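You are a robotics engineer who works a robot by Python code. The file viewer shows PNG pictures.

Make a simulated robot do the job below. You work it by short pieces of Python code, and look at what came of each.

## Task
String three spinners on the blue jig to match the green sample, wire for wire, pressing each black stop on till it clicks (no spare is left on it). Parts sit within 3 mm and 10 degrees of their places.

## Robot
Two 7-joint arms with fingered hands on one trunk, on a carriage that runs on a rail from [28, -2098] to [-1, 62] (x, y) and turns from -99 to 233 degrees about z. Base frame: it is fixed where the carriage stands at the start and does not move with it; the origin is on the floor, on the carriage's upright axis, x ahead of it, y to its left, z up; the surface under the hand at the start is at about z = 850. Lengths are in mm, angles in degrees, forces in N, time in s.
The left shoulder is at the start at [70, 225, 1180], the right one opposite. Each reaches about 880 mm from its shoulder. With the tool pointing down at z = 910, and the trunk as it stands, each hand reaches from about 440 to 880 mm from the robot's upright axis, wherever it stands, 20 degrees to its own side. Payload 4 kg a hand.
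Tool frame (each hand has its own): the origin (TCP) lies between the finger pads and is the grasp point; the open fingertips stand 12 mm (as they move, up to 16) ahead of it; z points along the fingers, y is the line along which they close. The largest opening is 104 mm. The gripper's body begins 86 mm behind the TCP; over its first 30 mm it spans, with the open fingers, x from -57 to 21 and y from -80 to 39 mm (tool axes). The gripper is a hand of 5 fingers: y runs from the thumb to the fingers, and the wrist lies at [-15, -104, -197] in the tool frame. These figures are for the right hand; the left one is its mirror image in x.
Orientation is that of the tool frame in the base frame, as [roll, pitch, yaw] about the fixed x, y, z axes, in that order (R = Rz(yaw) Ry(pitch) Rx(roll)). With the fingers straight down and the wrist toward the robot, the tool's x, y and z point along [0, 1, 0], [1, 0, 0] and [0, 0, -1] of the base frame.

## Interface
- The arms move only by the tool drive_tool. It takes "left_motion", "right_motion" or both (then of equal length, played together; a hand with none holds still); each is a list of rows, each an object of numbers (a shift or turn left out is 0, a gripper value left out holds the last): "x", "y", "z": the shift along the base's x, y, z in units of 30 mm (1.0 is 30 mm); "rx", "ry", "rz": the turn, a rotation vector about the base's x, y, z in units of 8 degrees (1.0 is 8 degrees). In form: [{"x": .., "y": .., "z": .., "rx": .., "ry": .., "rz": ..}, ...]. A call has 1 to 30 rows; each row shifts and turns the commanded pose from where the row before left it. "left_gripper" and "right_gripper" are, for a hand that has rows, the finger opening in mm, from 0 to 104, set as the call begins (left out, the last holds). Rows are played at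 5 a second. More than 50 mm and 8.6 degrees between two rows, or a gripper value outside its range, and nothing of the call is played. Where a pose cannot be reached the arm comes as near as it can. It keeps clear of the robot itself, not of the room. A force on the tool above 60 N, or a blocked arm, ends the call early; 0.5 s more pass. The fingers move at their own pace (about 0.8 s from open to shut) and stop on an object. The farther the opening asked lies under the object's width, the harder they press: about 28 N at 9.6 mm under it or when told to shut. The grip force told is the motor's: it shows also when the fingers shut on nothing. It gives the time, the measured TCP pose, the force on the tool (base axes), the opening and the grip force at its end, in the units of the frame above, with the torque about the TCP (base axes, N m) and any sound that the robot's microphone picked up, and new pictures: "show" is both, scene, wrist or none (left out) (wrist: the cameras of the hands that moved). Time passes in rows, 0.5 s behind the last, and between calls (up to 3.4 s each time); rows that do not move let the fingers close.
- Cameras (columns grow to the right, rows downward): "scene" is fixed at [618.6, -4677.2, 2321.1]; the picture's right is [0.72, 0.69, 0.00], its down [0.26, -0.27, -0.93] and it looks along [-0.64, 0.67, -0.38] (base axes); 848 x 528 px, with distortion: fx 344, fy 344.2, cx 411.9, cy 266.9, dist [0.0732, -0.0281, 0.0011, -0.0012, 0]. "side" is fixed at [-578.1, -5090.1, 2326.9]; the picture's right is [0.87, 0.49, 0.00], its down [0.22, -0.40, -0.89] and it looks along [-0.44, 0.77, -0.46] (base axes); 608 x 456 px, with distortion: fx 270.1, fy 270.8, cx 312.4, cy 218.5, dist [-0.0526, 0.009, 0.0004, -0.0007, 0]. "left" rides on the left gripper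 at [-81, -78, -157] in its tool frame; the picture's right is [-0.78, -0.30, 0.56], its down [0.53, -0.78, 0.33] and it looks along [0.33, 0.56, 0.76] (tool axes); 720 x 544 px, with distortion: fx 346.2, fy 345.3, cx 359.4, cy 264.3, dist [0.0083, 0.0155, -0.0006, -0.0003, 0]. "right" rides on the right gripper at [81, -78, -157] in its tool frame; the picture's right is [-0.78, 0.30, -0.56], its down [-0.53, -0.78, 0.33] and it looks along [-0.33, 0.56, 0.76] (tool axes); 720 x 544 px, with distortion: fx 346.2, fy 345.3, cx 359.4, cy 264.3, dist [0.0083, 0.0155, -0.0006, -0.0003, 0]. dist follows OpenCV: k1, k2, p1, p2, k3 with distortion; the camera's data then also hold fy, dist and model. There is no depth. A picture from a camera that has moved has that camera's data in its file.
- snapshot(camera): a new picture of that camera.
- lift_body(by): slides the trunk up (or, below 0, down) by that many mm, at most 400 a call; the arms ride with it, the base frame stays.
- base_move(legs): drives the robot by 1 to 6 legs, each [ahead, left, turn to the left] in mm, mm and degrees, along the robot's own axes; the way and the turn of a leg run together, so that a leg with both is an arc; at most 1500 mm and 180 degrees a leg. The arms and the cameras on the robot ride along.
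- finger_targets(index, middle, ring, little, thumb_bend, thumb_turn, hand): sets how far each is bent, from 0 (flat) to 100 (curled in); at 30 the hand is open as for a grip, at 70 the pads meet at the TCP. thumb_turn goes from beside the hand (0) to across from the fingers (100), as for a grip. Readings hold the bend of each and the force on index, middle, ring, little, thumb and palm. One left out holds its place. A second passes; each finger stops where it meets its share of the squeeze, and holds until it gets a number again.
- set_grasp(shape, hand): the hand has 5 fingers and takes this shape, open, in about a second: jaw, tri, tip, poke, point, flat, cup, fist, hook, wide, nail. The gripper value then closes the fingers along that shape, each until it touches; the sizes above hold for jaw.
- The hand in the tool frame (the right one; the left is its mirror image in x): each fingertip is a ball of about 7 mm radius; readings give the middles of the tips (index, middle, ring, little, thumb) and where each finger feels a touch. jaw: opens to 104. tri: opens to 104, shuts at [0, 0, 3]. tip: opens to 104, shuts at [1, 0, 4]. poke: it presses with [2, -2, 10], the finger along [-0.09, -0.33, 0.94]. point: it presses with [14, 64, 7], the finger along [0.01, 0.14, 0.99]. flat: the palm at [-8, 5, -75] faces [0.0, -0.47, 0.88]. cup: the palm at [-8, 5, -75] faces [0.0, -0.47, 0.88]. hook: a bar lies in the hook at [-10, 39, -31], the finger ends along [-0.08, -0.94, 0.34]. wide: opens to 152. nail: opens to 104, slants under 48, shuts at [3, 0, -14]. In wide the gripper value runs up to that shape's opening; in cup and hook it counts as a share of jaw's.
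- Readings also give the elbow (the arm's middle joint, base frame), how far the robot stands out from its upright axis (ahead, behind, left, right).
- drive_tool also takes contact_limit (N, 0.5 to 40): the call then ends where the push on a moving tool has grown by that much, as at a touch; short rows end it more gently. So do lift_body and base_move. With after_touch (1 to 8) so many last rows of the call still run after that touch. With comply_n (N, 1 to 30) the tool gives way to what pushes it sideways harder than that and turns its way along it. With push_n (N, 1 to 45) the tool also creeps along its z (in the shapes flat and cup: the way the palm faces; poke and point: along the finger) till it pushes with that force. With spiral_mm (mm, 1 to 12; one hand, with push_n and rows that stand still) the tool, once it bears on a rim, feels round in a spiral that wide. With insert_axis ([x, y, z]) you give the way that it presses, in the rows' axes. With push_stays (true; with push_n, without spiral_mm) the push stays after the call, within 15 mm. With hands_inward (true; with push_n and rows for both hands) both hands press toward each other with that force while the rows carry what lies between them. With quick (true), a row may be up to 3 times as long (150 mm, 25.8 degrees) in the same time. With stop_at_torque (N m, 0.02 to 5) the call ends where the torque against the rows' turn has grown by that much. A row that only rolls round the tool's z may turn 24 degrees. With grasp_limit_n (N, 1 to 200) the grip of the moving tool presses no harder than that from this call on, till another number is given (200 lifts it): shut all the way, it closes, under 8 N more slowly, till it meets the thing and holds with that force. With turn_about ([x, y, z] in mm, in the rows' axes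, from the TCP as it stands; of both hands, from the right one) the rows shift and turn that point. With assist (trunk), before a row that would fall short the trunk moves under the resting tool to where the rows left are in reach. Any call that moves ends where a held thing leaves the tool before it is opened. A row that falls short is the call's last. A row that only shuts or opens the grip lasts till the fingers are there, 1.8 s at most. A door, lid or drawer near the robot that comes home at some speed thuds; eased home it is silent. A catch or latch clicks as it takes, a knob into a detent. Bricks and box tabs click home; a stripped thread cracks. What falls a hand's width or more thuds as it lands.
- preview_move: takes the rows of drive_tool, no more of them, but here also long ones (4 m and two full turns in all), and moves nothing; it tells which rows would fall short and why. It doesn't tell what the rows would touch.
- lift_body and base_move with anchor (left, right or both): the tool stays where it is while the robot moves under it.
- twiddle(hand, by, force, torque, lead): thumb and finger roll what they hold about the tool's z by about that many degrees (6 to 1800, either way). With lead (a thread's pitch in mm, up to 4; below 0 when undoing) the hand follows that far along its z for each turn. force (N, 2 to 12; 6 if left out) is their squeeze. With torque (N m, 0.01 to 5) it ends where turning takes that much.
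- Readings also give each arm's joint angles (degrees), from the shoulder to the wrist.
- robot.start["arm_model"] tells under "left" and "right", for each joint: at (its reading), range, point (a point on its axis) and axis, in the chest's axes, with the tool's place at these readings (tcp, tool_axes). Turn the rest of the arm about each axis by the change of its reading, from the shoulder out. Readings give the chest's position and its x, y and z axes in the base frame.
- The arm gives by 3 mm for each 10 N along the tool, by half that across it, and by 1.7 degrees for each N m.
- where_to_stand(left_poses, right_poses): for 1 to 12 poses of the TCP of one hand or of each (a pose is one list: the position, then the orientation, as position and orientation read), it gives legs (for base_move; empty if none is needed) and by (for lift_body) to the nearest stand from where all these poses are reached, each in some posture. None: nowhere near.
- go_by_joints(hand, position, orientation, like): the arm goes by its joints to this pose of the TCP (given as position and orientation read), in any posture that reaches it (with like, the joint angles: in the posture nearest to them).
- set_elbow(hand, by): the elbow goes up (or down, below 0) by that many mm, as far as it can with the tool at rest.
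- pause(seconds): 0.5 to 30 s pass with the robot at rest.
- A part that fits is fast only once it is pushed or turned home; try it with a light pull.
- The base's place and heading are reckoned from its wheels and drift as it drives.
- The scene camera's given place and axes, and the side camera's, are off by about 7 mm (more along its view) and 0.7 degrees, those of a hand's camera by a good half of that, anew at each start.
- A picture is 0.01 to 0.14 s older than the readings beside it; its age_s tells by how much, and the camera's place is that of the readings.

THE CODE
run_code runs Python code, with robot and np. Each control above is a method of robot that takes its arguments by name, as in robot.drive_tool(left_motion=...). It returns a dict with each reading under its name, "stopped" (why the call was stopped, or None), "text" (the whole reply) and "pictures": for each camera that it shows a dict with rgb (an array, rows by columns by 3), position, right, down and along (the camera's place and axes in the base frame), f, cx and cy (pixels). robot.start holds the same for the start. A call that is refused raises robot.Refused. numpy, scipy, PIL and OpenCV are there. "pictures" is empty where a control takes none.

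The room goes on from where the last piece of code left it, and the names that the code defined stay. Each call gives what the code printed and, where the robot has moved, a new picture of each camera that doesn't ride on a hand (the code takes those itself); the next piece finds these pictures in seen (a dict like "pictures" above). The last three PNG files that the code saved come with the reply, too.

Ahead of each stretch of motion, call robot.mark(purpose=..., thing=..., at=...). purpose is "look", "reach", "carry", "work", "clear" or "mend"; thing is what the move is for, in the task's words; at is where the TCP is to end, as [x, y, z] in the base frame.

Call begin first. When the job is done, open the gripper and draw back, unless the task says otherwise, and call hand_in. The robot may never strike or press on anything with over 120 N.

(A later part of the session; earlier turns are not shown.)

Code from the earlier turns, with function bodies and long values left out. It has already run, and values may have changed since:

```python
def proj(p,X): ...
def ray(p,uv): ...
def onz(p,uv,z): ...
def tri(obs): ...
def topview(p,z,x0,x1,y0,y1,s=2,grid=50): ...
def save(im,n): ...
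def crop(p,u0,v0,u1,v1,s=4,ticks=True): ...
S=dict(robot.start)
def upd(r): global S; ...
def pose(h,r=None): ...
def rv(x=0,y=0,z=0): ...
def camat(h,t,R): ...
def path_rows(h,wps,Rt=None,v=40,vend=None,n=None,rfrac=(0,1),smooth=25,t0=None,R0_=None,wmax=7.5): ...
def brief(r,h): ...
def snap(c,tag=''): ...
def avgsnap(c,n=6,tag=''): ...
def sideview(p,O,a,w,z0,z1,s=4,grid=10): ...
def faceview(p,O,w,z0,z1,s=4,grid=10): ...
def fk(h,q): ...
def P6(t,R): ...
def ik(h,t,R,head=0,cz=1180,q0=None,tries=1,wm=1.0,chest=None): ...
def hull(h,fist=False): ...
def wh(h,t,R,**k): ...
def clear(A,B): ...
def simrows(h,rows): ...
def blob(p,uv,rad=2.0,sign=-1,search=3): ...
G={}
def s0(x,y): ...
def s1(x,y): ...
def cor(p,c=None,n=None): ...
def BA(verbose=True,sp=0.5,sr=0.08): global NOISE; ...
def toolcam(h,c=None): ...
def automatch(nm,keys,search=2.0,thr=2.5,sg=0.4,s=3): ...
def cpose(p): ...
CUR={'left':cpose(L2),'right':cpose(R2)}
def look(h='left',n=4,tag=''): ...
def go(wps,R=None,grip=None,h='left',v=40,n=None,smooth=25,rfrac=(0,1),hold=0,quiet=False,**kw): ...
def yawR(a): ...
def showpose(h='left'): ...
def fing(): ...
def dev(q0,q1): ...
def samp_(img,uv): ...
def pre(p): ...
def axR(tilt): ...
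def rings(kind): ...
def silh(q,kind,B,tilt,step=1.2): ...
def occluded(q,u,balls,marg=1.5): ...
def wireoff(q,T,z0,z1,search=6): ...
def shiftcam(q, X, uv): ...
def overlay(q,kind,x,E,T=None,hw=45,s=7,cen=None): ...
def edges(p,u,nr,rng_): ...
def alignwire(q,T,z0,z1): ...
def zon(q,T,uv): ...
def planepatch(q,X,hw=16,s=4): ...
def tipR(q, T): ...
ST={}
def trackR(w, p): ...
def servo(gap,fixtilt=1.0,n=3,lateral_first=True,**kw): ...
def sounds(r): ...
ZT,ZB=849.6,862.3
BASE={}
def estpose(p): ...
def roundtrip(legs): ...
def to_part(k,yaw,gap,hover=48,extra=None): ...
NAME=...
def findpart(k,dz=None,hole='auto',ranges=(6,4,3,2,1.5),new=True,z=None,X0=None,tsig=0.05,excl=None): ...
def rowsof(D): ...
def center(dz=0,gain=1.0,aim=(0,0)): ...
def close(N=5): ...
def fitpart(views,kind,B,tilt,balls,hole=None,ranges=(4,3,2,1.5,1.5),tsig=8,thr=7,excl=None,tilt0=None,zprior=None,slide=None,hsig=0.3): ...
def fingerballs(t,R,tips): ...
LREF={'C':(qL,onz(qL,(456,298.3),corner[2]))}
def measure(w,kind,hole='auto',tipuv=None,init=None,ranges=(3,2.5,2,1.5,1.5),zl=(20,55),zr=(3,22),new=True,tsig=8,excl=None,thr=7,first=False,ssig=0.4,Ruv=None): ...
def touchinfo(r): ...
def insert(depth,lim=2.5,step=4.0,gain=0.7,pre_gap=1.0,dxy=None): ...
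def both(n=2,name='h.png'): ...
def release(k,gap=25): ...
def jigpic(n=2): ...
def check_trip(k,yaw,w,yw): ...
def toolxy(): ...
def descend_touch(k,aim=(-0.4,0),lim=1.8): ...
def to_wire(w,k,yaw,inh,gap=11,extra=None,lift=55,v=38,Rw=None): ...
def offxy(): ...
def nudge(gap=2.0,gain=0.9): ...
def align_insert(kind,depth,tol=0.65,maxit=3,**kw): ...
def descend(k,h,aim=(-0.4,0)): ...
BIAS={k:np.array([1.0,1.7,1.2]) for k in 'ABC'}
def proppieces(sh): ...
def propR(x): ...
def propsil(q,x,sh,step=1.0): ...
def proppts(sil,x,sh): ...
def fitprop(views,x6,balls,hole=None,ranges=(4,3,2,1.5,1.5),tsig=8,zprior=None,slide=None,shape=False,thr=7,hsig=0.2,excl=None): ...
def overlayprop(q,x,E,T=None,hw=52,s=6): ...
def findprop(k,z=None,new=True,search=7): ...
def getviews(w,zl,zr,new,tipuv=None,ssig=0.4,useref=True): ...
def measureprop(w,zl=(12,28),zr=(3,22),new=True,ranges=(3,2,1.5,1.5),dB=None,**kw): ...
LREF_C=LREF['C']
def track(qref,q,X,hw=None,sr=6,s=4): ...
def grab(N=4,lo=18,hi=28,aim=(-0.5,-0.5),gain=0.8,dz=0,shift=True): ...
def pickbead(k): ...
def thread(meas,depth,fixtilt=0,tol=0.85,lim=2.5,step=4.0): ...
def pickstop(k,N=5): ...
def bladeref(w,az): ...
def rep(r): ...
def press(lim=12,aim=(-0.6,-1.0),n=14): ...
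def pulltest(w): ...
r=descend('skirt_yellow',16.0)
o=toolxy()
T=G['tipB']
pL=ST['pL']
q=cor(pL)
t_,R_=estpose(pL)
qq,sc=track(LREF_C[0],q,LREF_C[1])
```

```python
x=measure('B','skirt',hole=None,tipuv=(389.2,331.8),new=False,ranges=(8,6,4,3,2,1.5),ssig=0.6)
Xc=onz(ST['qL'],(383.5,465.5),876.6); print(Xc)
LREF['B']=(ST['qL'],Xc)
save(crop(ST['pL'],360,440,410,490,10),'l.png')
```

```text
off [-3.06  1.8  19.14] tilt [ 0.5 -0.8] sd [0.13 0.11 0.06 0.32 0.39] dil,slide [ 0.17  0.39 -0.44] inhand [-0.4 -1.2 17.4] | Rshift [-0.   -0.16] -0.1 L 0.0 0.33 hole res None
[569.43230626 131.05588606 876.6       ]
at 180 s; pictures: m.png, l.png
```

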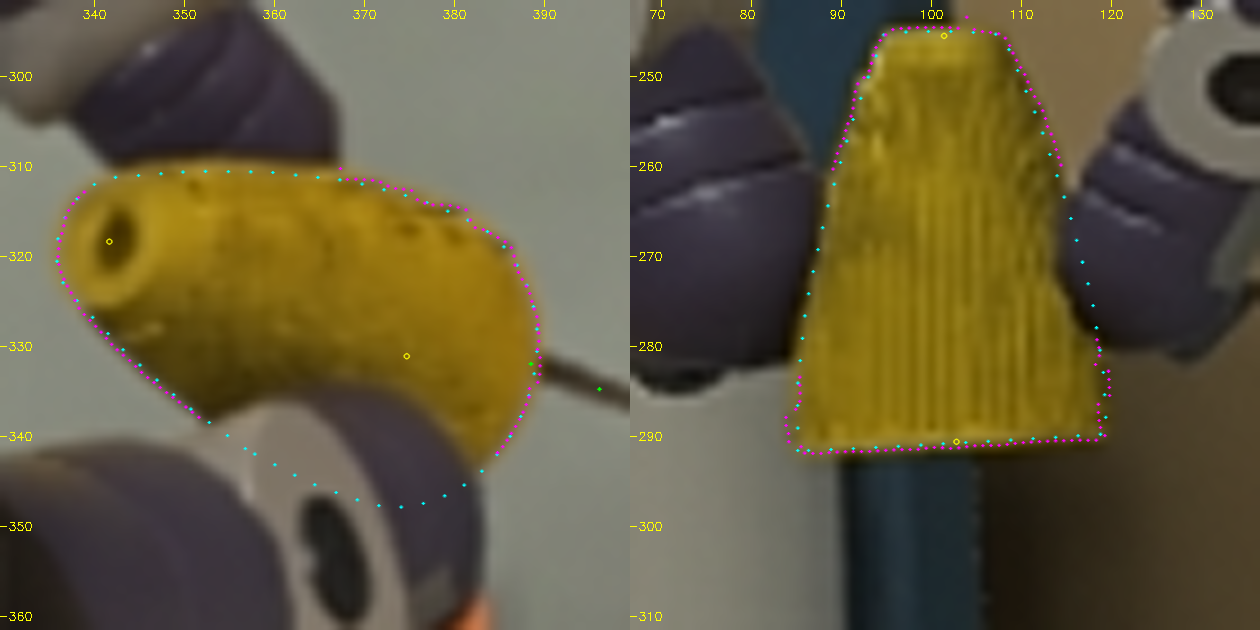

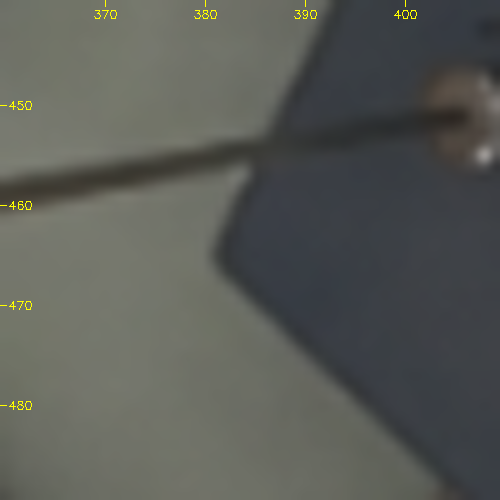

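```python
robot.mark(purpose='carry',thing=NAME['skirt_yellow'],at=[540.,-1.,1024.])
BIAS['B']=np.array([2.2,0.8,0.8])
r=thread(lambda: measure('B','skirt',hole=None),30)
```

```text
{'left_touch': [[-0.9, 5.9, 4.7], None, None, None, [0.8, -9.0, 3.9]]}
off [ 0.68 -0.9   2.37] tilt [ 0.4 -0.9] sd [0.1  0.11 0.07 0.29 0.39] dil,slide [ 0.15  0.45 -1.01] inhand [-0.6 -1.4 17. ] | Rshift [-0.12  0.  ] 0.04 L 0.81 -1.09 hole res None
off [-0.01 -0.46  2.32] tilt [ 0.4 -0.8] sd [0.1  0.11 0.07 0.29 0.38] dil,slide [ 0.17  0.42 -0.93] inhand [-0.4 -1.1 17.5] | Rshift [-0.2   0.03] -0.01 L 0.87 -1.15 hole res None
left t 183.5 stop None pos [543.0, -0.6, 1024.8] ori [180.0, 0.0, 55.0] F [0.2, -0.5, -0.2] gap 8.1 gripF 3.5
([], None)
tips [-1.0, 11.0, 4.1] [0.6, -15.1, 3.0] fF [4.3, 0.0, 0.1, 0.0, 4.6, 0.0] gap 8.1 gripF 3.5 F [0.2, -0.5, -0.2]
at 184 s; pictures: scene, side, m.png, h.png
```

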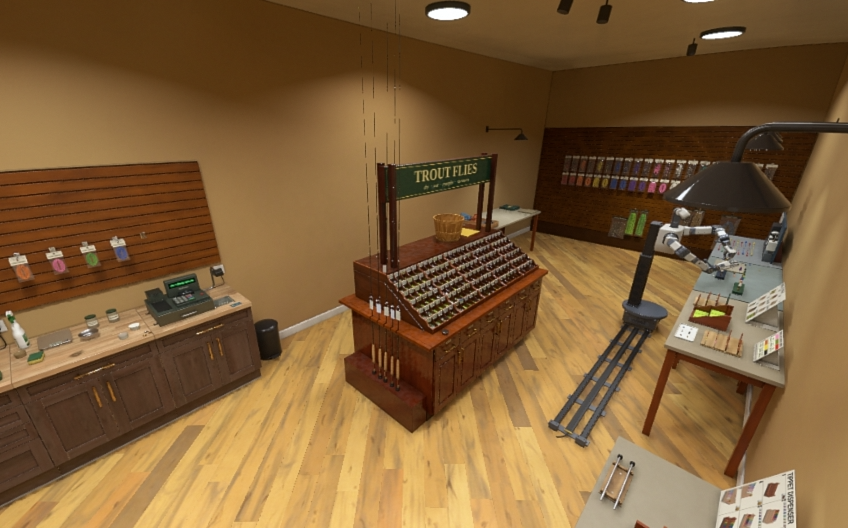

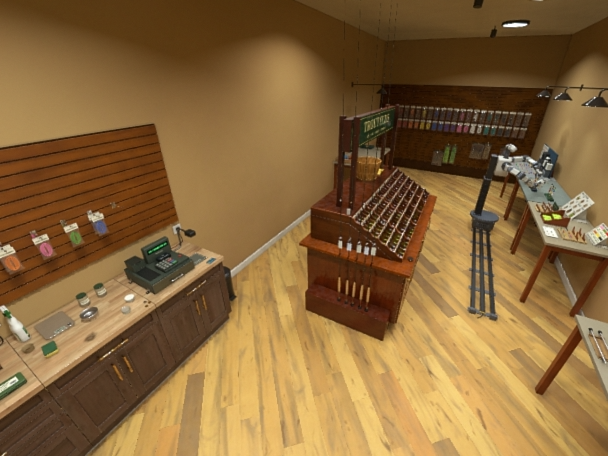

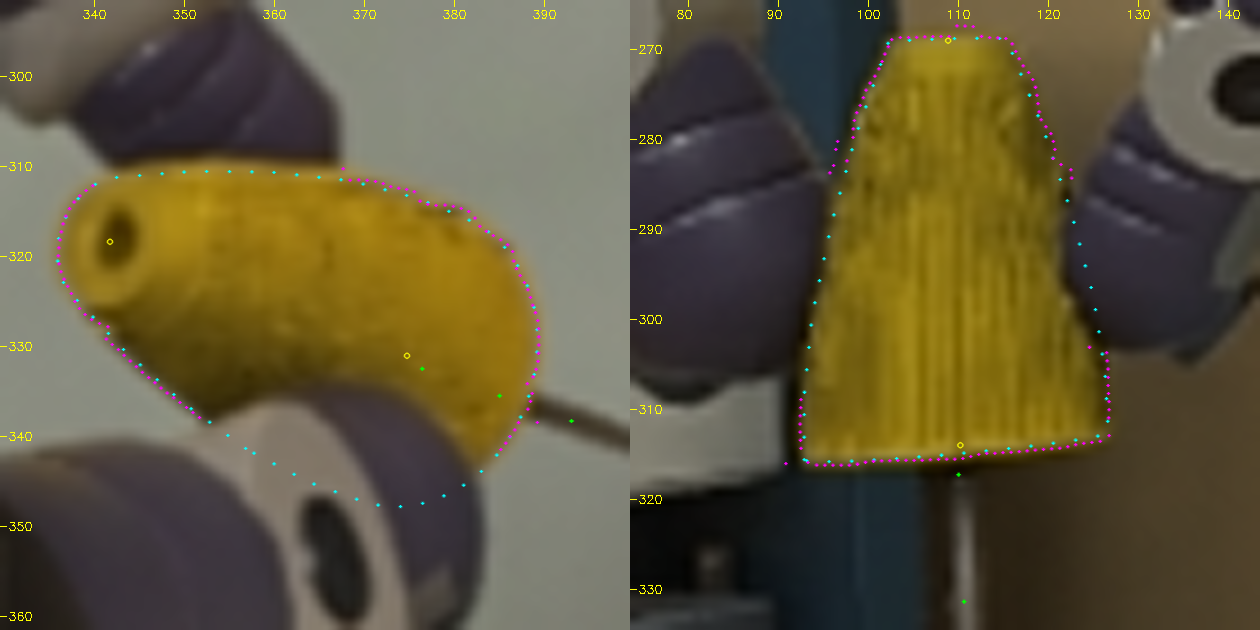

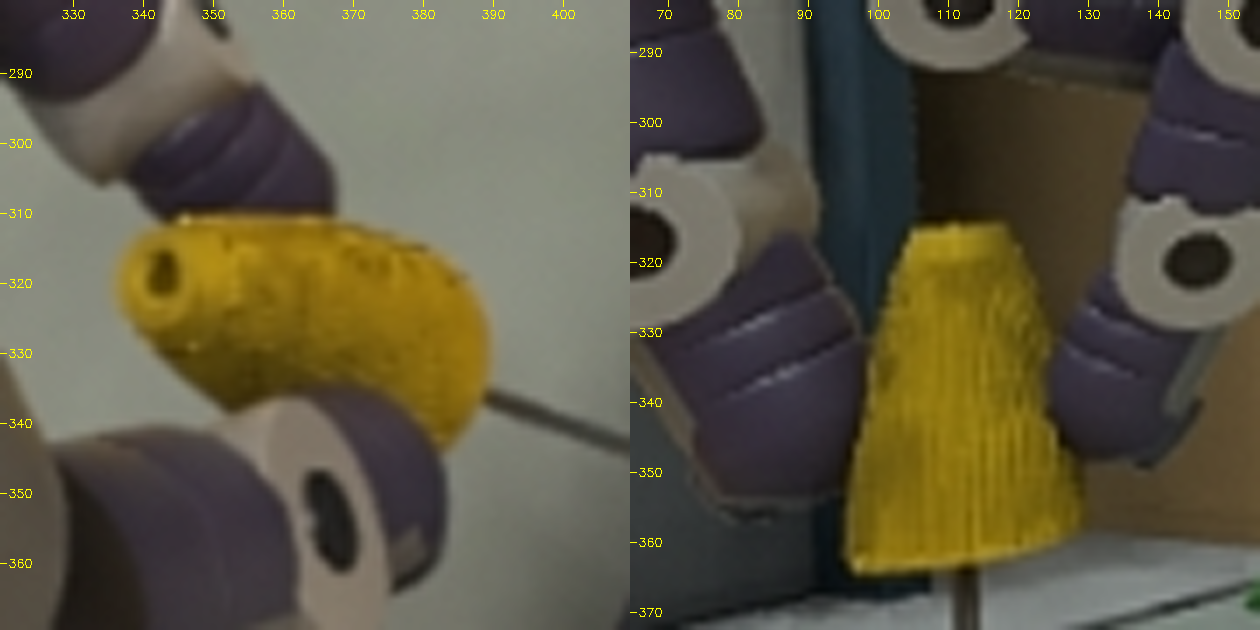

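```python
release('skirt_yellow',28)
p=look('left',1); CUR['left']=estpose(p); jigpic()
if check_trip('green_r',-35,'B',-35):
    t=CUR['left'][0]
    to_part('green_r',-35,24,hover=30,extra=[[t[0]+4,125,1080],[552,185,1040]])
    x=findpart('green_r')
```

```text
released ([], None) []
trip green_r -35 every row is in reach
left t 187.6 stop None pos [553.2, 197.0, 892.1] ori [-179.7, -0.1, 55.0] F [0.3, -0.1, 0.3] gap 20.5 gripF 0.1
[84.3, 57.7, -98.7, 108.4, 68.3, -43.6, 24.0]
green_r at [553.87 196.9  862.3 ] tilt [-0. -0.] d(prev) [0.8 0.5] tool [ 0.28  0.95 29.99] tcp [553.  197.1 892.3] rot [  0.1   0.3 -35. ] dil 0.07 hole res [-0.6 -0.1]
at 188 s; pictures: scene, side, r.png, m.png
```

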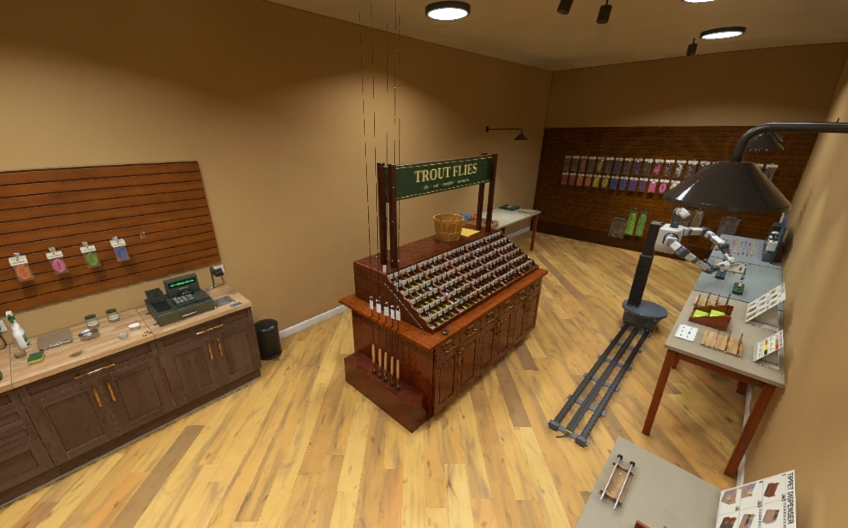

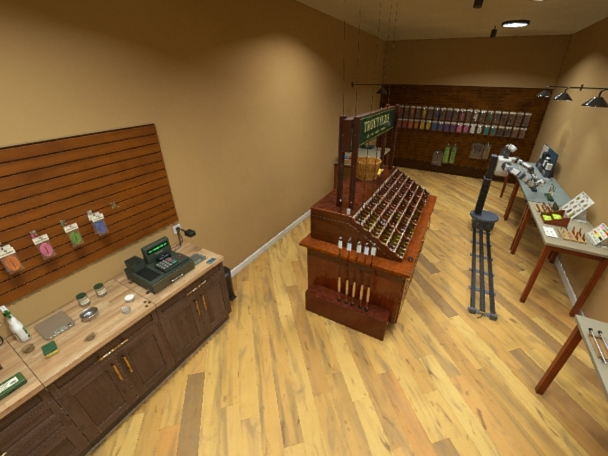

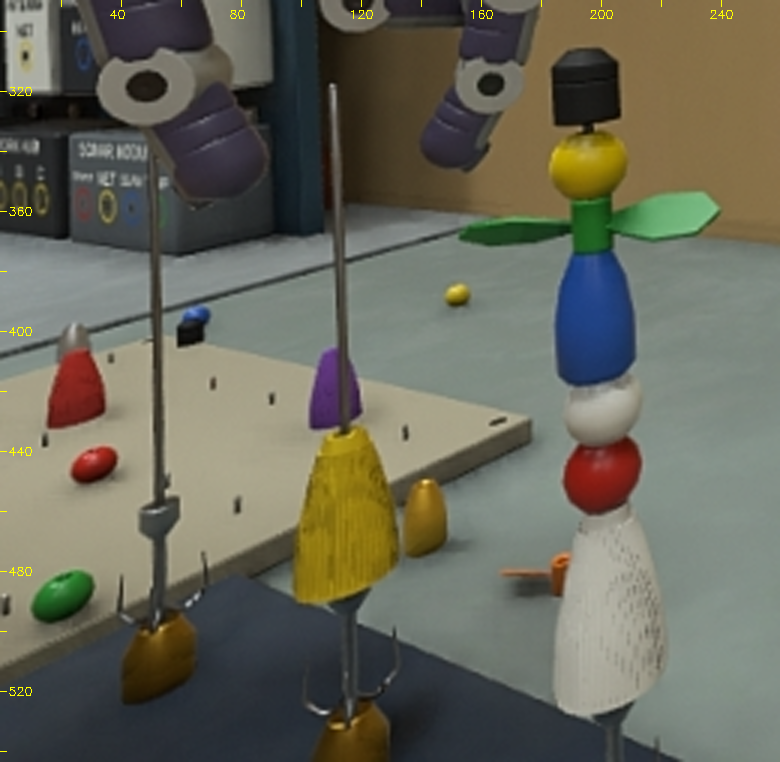

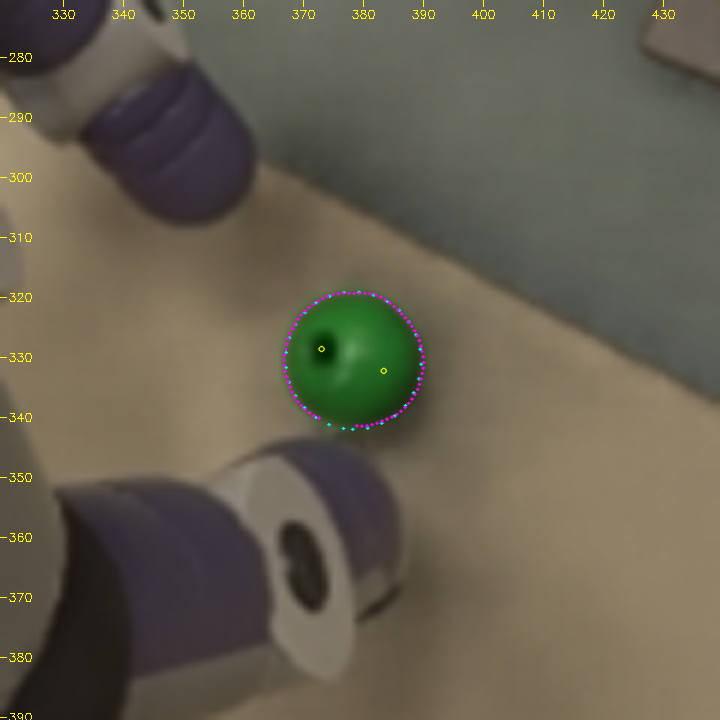

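```python
q=ST['fq']; e=[onz(q,uv,ZB) for uv in ((364,298.5),(438,336))]; print(np.round(e,1))
t,R=CUR['left']; X=ST['fx'][:3]
for i in (0,4): print(S['left_fingertips'][i],(X+R.apply([S['left_fingertips'][i][0]+.5,S['left_fingertips'][i][1]+.3,0])).round(1))
```

```text
[[578.6 184.7 862.3]
 [522.  183.  862.3]]
[0.2, 19.5, 4.2] [570.5 186.1 862.2]
[0.5, -19.4, 3.7] [538.8 208.7 862.4]
at 188 s; pictures: none, as the robot has not moved
```

```python
def descend_touch(k,aim=(-0.4,0),lim=1.8,dyaw=0):
    t,R=CUR['left']; R=rv(z=dyaw)*R; X=ST['fx'][:3].copy(); BASE[k]=X.copy(); d=(X-t-R.apply([aim[0],aim[1],0]))[:2]; dz=t[2]-(X[2]+14.0)
    D=[[d[0]/2,d[1]/2,-dz*f] for f in(.25,.33)]+[[0,0,-dz*f] for f in(.27,.15)]+[[0,0,-0.8]]*9
    rows=rowsof(D)
    for r_,f in zip(rows,(.35,.35,.3)): r_['rz']=dyaw*f/8
    r=upd(robot.drive_tool(left_motion=rows,contact_limit=lim)); print(touchinfo(r),r['left_position'],r.get('left_touch')); fing(); return r
def pickbead(k,dyaw=0):
    r=descend_touch(k,aim=(-0.5,-0.3),dyaw=dyaw)
    if not r['stopped']: print('no touch'); return False
    x=findpart(k,z=BASE[k][2]+12.2); o=toolxy()
    if abs(o[0]+0.5)>2.0 or abs(o[1])>3: print('off centre'); return False
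    f=S['left_finger forces']
    return grab(3,dz=-0.5 if max(f[0],f[4])>0.25 else -1.0)
ok=pickbead('green_r',dyaw=15)
```

```text
([], "stopped in row 8 (left hand): the force on the tool changed by as much as was asked; the commanded pose now lies on the row's line, as far along as the tool got") [554.7, 196.8, 873.8] None
tips [0.2, 19.5, 4.2] [0.5, -19.4, 3.7] fF [0.0, 0.1, 0.0, 0.0, 0.0, 0.1] gap 23.7 gripF 0.1 F [-0.3, 0.3, 0.8]
green_r at [553.51 196.59 862.3 ] tilt [-0. -0.] d(prev) [-0.4 -0.3] tool [ 0.58 -0.4  12.2 ] tcp [553.7 195.9 874.5] rot [ -0.1   0.3 -20. ] dil 0.1 hole res [-0.5 -0.2]
tips [-0.1, 12.3, 3.8] [0.5, -10.9, 2.2] fF [4.9, 0.0, 0.0, 0.0, 2.9, 0.1] gap 7.2 gripF 2.7 F [0.0, -1.1, 1.4]
touch [[-1.9, 9.4, 8.5], None, None, None, [0.1, -5.5, 4.1]] t 191.0
span 23.2 mid 0.7 ok True
at 191 s; pictures: scene, side, m.png, g.png
```

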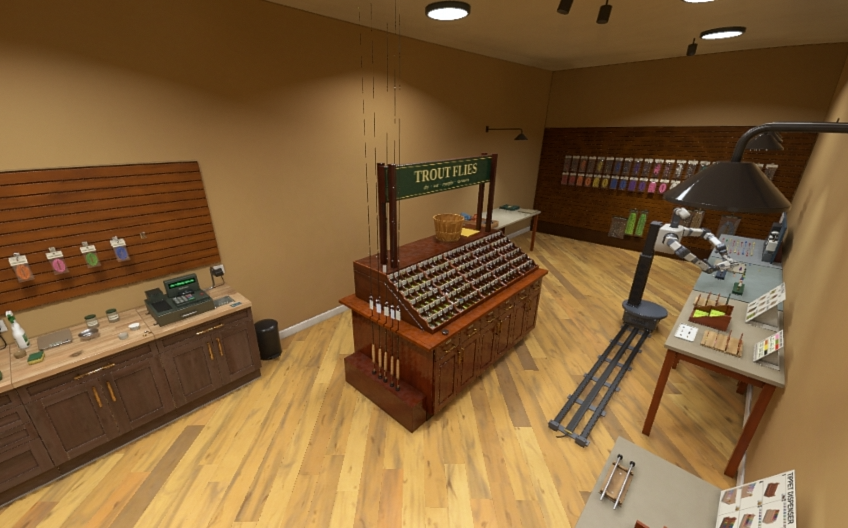

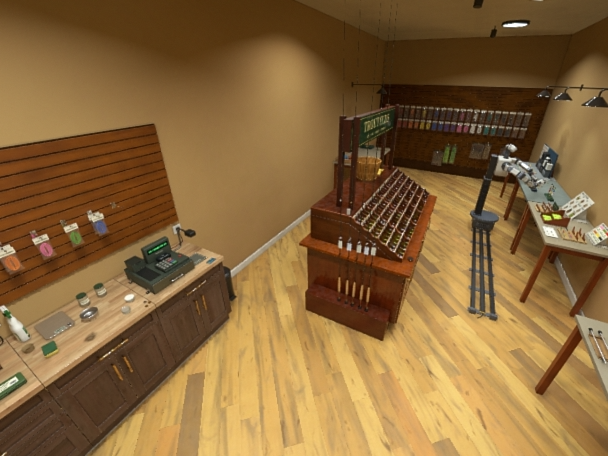

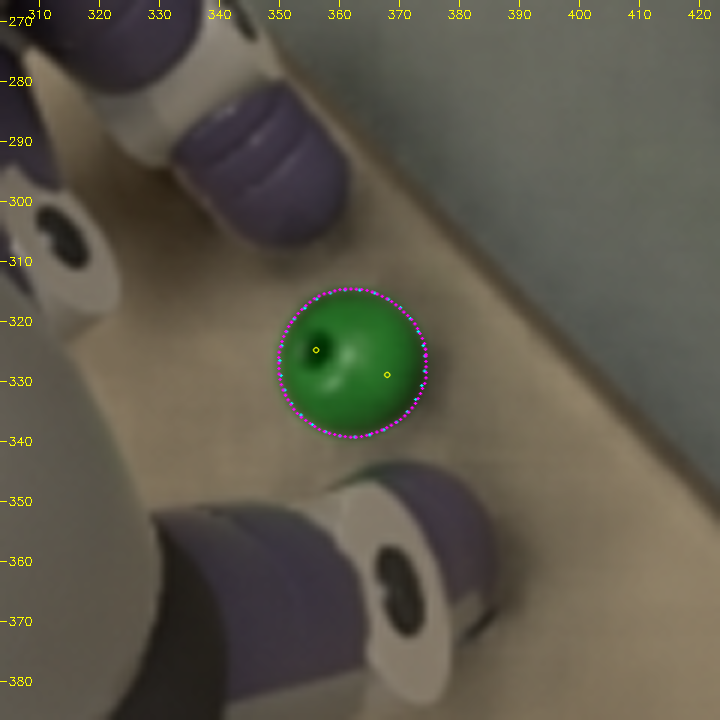

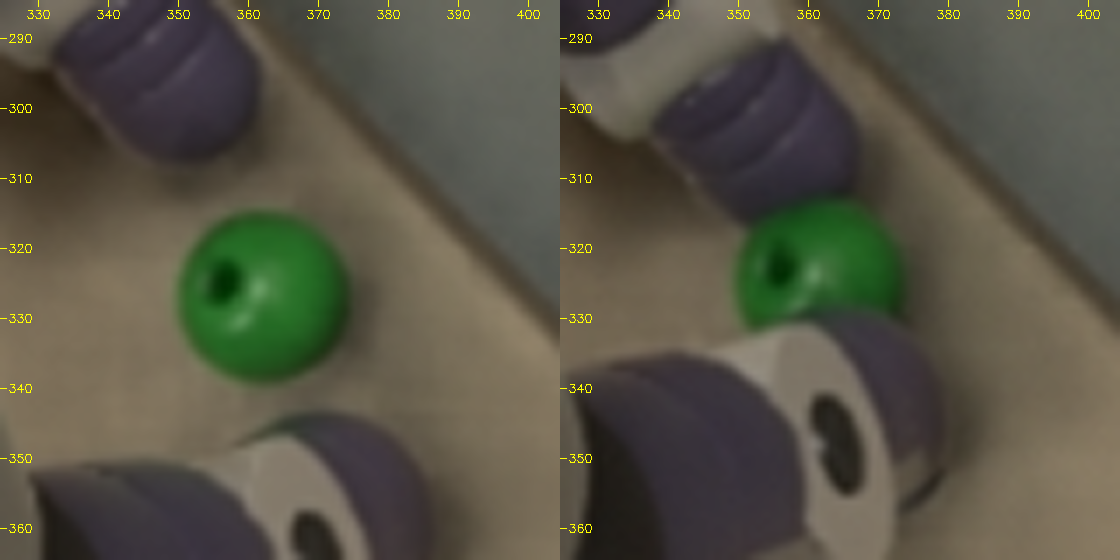

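```python
ok=to_wire('B','green_r',-35,[-0.6,-0.5,12.6],extra=[[552,185,1045],[545,130,1082]],v=34)
x=measure('B','bead',ranges=(5,4,3,2,1.5))
```

```text
left t 194.2 stop None pos [544.0, -1.8, 1061.7] ori [179.9, 0.1, 55.1] F [0.5, -0.2, -0.3] gap 6.4 gripF 3.0
{'left_touch': [[-1.9, 7.6, 4.9], None, None, None, [0.0, -5.0, 3.1]]}
[99.3, 29.6, -88.0, 105.5, 73.8, -66.8, 45.9]
tips [-0.1, 12.3, 3.8] [-1.0, -10.4, 2.9] fF [2.6, 0.0, 0.0, 0.0, 2.7, 0.0] gap 6.4 gripF 3.0 F [0.5, -0.2, -0.3]
off [ 3.52 -1.09 12.22] tilt [-3.  -1.9] sd [0.27 0.24 0.08 1.93 1.59] dil,slide [ 0.19  0.29 -1.26] inhand [ 0.4  0.9 12.9] | Rshift [0.31 0.02] -0.06 L 0.79 -1.33 hole res [0.1 0.1]
at 194 s; pictures: scene, side, m.png
```

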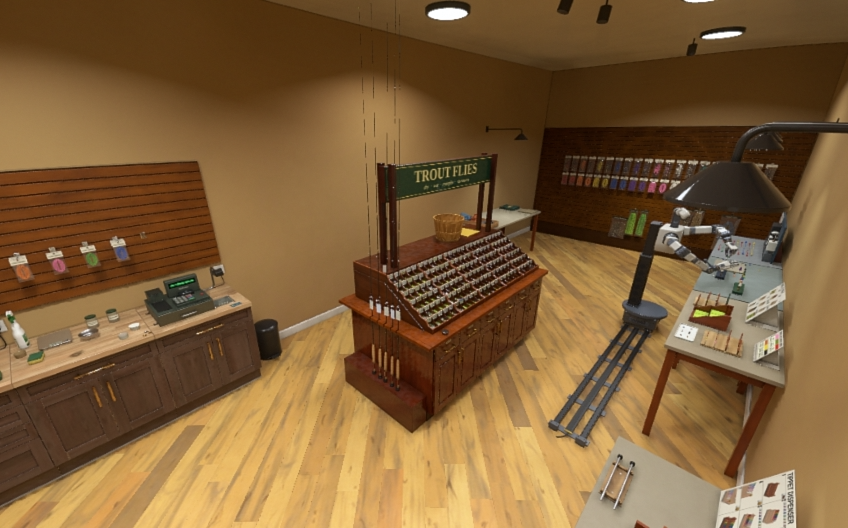

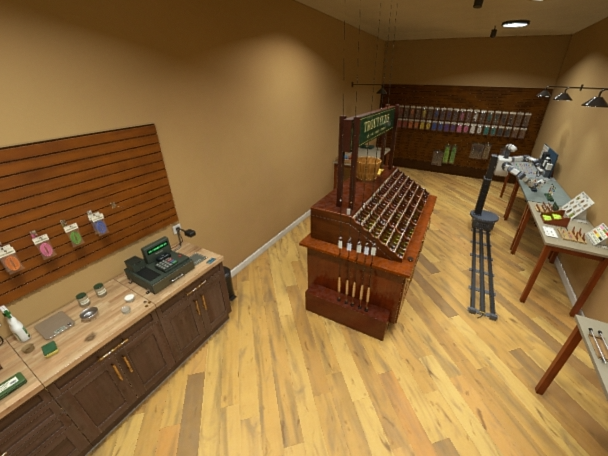

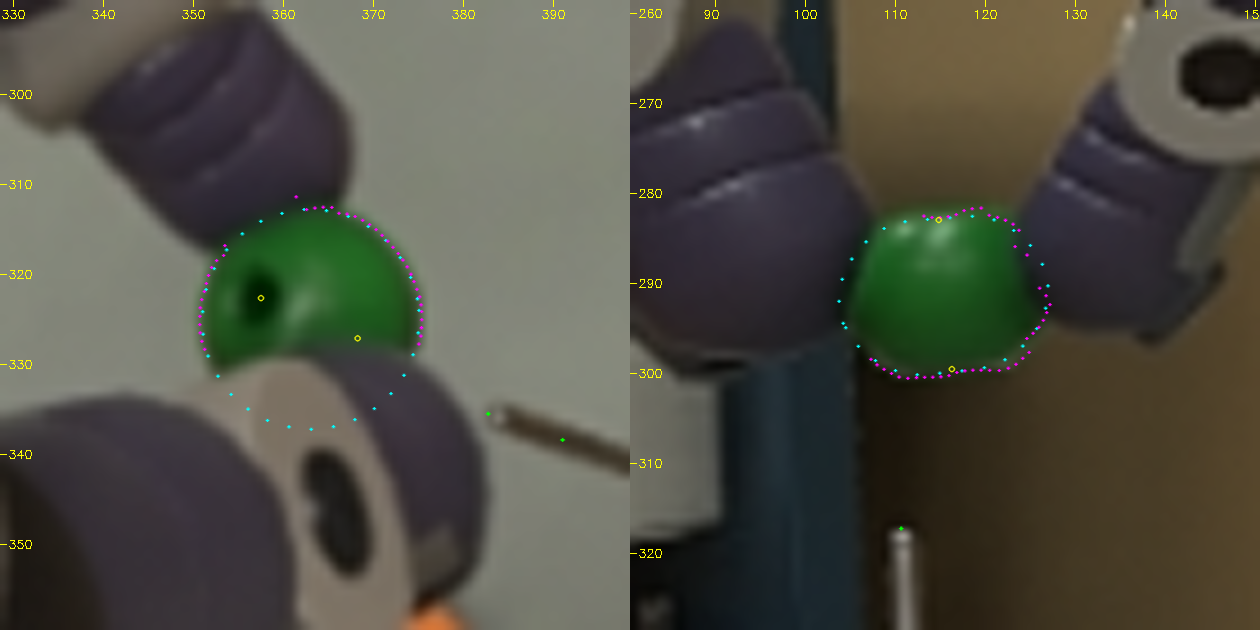

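```python
LREF['B']=(shiftcam(ST['qL'],G['tipB'],(383.7,335.7)),Xc)
BIAS['B']=np.array([1.2,1.4,0.3])
r=thread(lambda: measure('B','bead'),16)
```

```text
{'left_touch': [[-2.8, 7.0, 4.7], None, None, None, [0.4, -5.6, 4.1]]}
off [ 0.99 -0.45  1.31] tilt [-3.8 -2.4] sd [0.28 0.24 0.08 2.05 1.64] dil,slide [ 0.23  0.45 -0.28] inhand [ 0.7  1.1 13.2] | Rshift [-0.13  0.08] -0.03 L 0.92 0.96 hole res [0.1 0. ]
off [0.09 0.25 1.23] tilt [-3.6 -1.3] sd [0.27 0.24 0.08 2.   1.64] dil,slide [0.16 0.5  0.03] inhand [ 0.2  0.7 12.3] | Rshift [-0.02  0.06] -0.11 L 0.85 1.36 hole res [ 0.1 -0. ]
left t 197.5 stop None pos [539.7, -0.2, 1034.2] ori [179.9, 0.1, 55.1] F [0.3, -0.1, 0.5] gap 7.4 gripF 2.7
([], None)
tips [-0.7, 12.4, 5.5] [-0.3, -9.8, 2.9] fF [2.8, 0.0, 0.0, 0.0, 2.8, 0.0] gap 7.4 gripF 2.7 F [0.3, -0.1, 0.5]
at 197 s; pictures: scene, side, m.png, h.png
```

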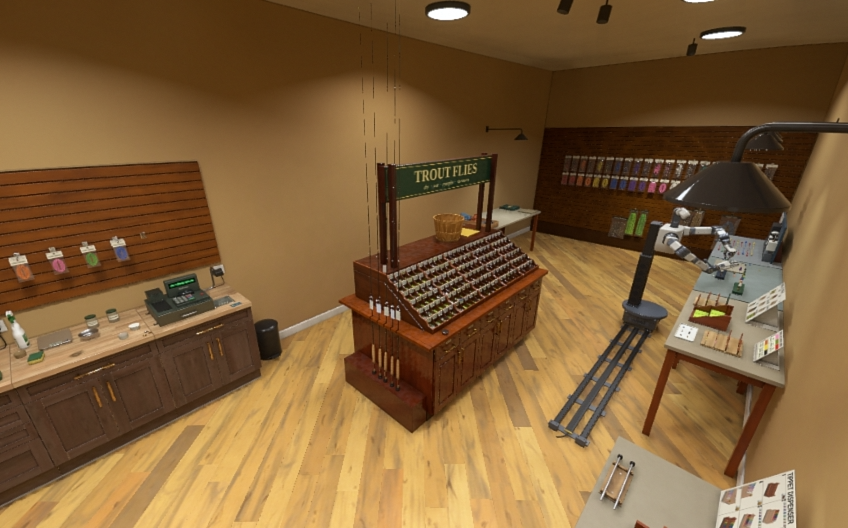

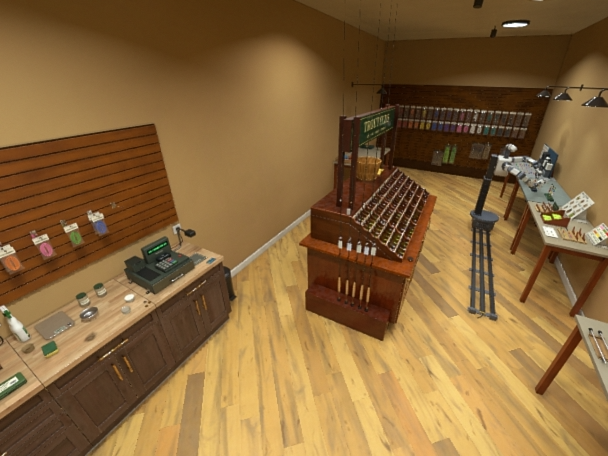

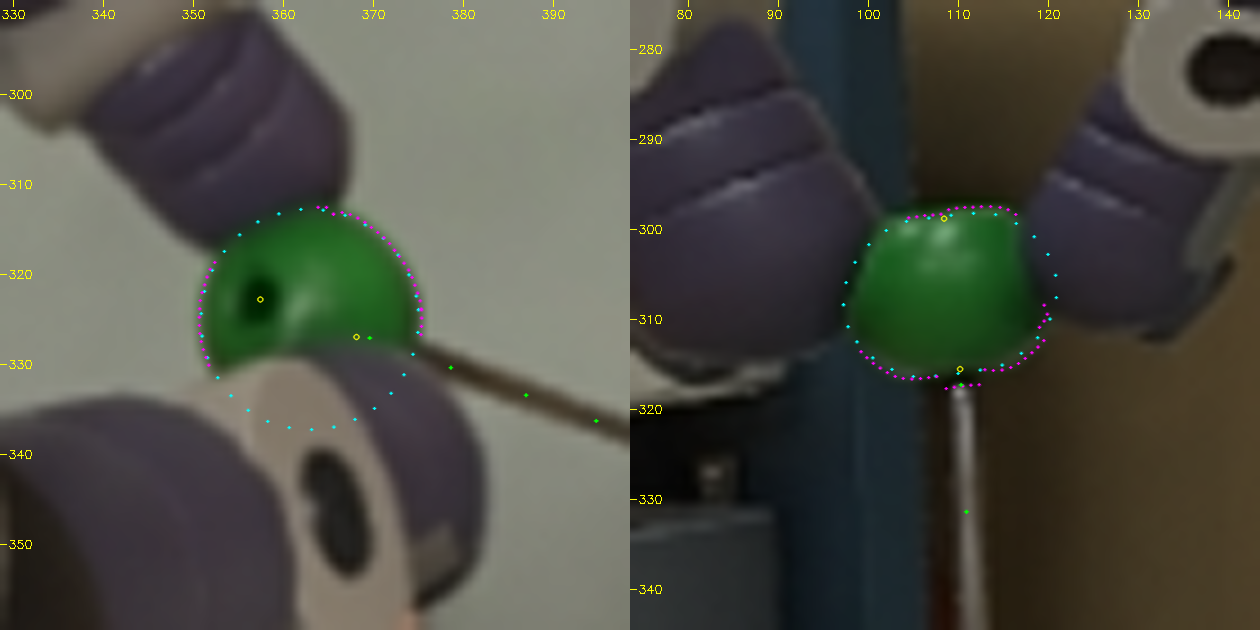

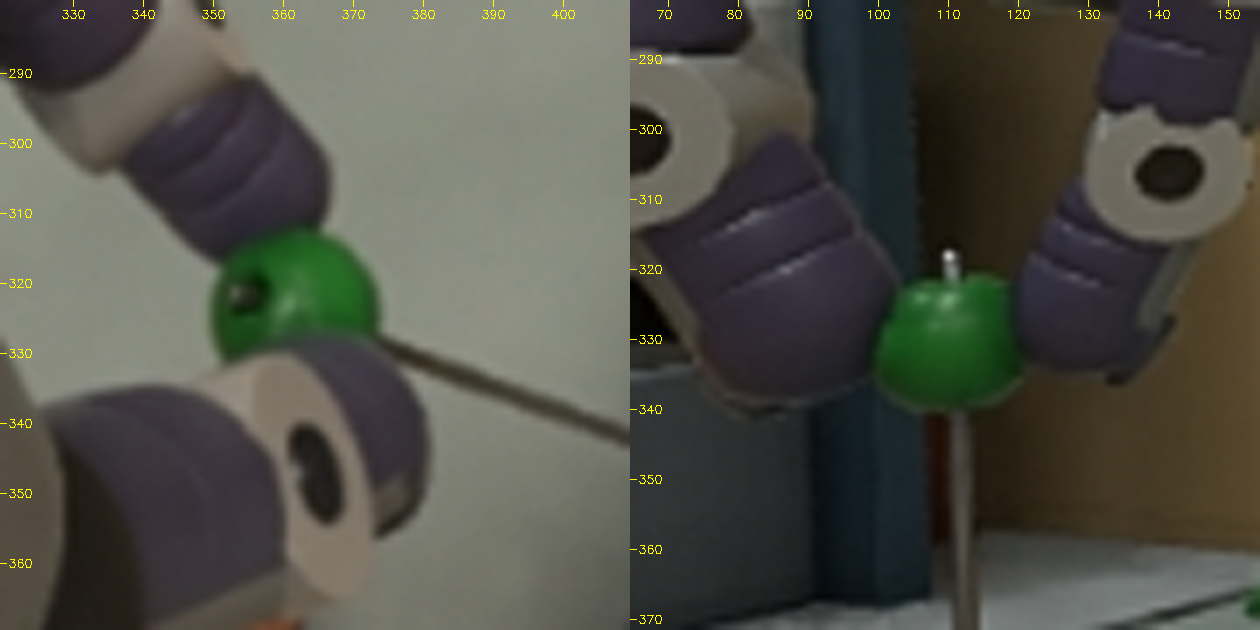

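```python
release('green_r',25)
p=look('left',1); CUR['left']=estpose(p); jigpic()
oks={y:check_trip('body_grey',y,'B',-35) for y in (0,10,20)}
y=next(k for k,v in oks.items() if v)
to_part('body_grey',y,25,hover=42)
x=findpart('body_grey',hole=None)
save(ST['pL']['rgb'],'l.png')
```

```text
released ([], None) []
trip body_grey 0 every row is in reach
trip body_grey 10 every row is in reach
trip body_grey 20 every row is in reach
left t 203.0 stop None pos [668.5, 563.9, 891.3] ori [179.9, 0.0, 89.9] F [-1.0, 0.9, 0.4] gap 27.8 gripF 0.1
[78.7, 59.5, -88.3, 50.2, 99.1, -43.8, -13.7]
body_grey at [669.3  565.22 849.6 ] tilt [-0. -0.] d(prev) [0.7 0.8] tool [ 1.59  0.37 41.15] tcp [668.8 563.6 890.8] rot [ 0.  -0.1 -0.1] dil 0.17 hole res None
at 203 s; pictures: scene, side, r.png, m.png, l.png
```

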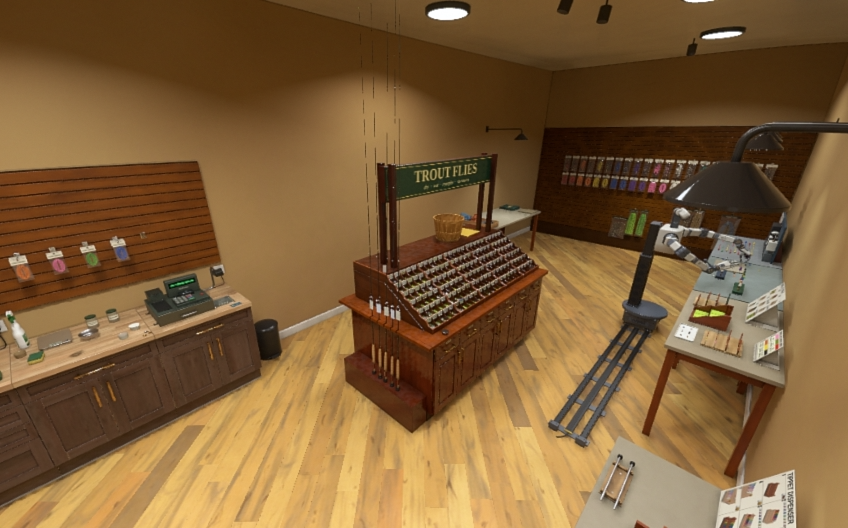

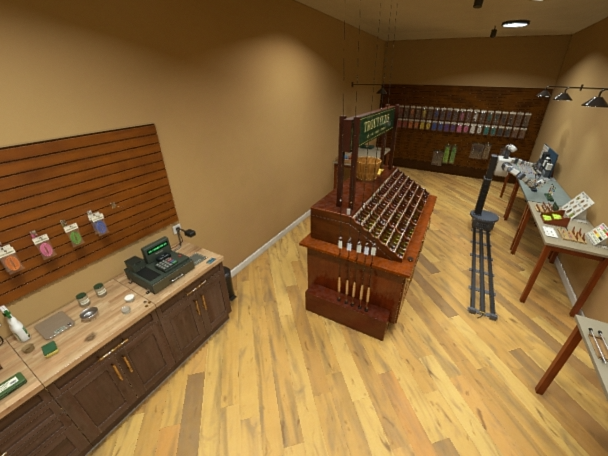

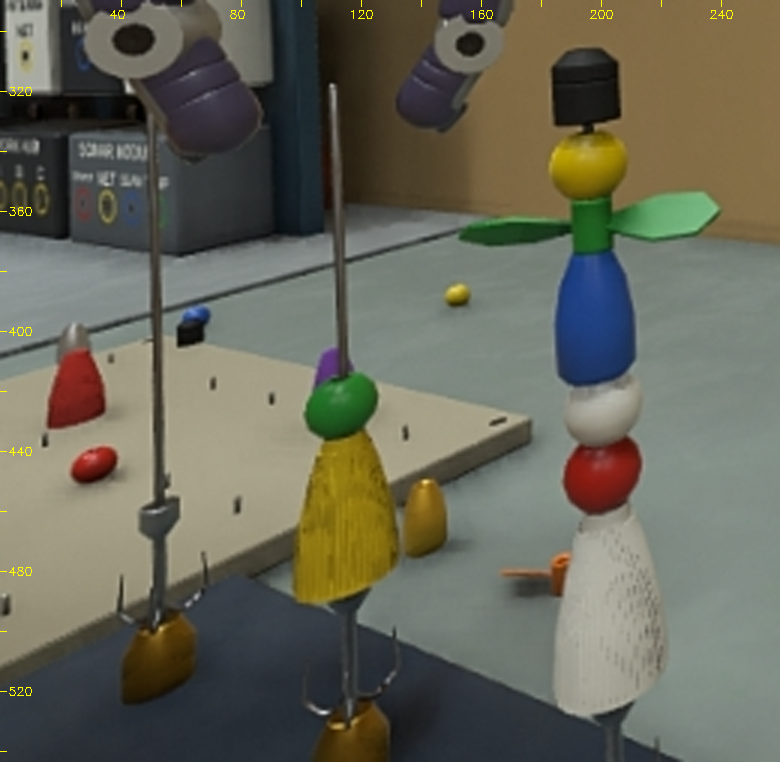

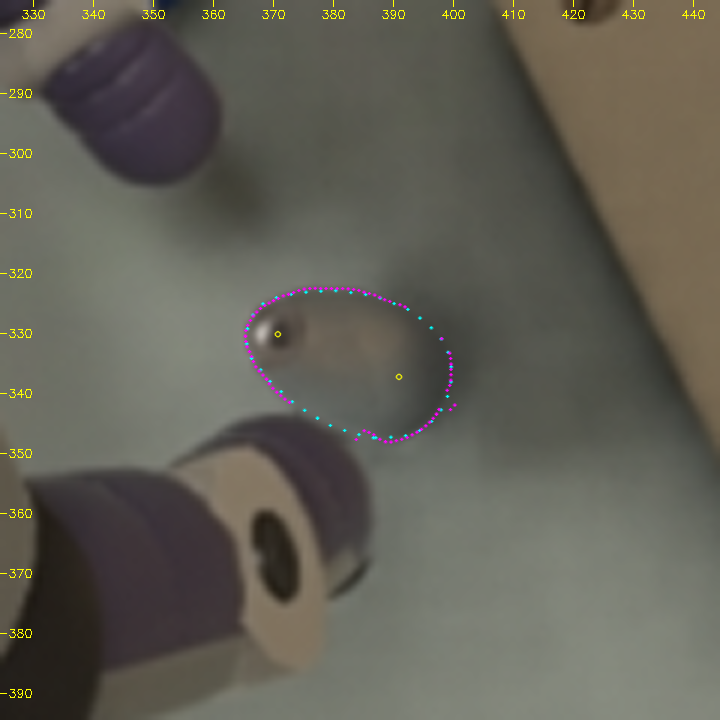

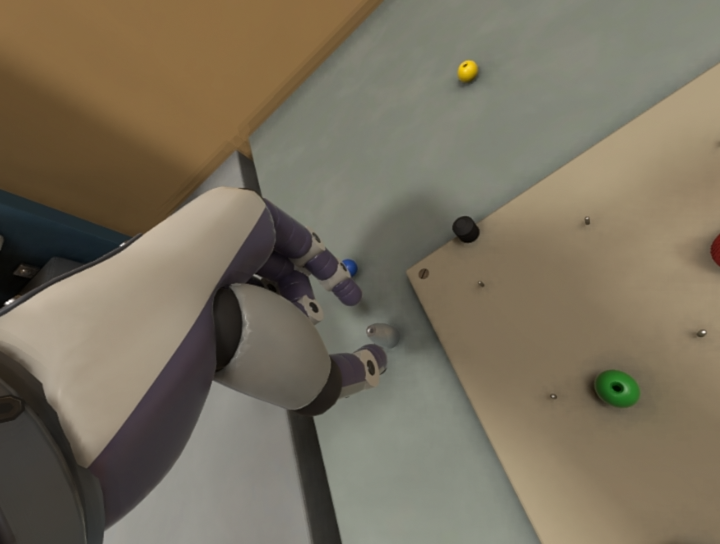

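```python
q=ST['fq']; print('yellow_far',onz(q,(467.5,71.5),ZT+6).round(1),'green_l',onz(q,(617,389),ZB+6).round(1))
r=descend('body_grey',13.5)
x=findpart('body_grey',hole=None,ranges=(3,2,1.5))
o=toolxy(); print(o)
if not r['stopped'] and abs(o[0]+0.5)<2 and abs(o[1])<3:
    ok=grab(4,lo=20,hi=30)
```

```text
yellow_far [811.6 431.5 855.6] green_l [597.3 477.4 868.3]
([], None) [668.4, 566.9, 862.5] None
tips [-0.8, 19.7, 3.5] [-0.4, -20.3, 3.0] fF [0.0, 0.0, 0.1, 0.1, 0.0, 0.0] gap 27.8 gripF 0.0 F [-0.6, 0.5, 0.4]
body_grey at [669.23 565.25 849.6 ] tilt [ 0. -0.] d(prev) [-0.1  0. ] tool [-1.34  0.86 13.71] tcp [668.3 566.6 863.3] rot [ 0.1 -0.1 -0. ] dil 0.39 hole res None
[-1.33779497  0.85675053 13.71217316]
tips [-1.1, 10.5, 4.2] [0.3, -12.9, 2.5] fF [3.5, 0.1, 0.1, 0.1, 3.4, 0.0] gap 11.2 gripF 4.1 F [-0.3, 0.2, 0.0]
touch [[-1.1, 6.6, 3.3], None, None, None, [-0.1, -5.9, 3.3]] t 206.0
span 23.4 mid -1.2 ok True
at 206 s; pictures: scene, side, m.png, g.png
```

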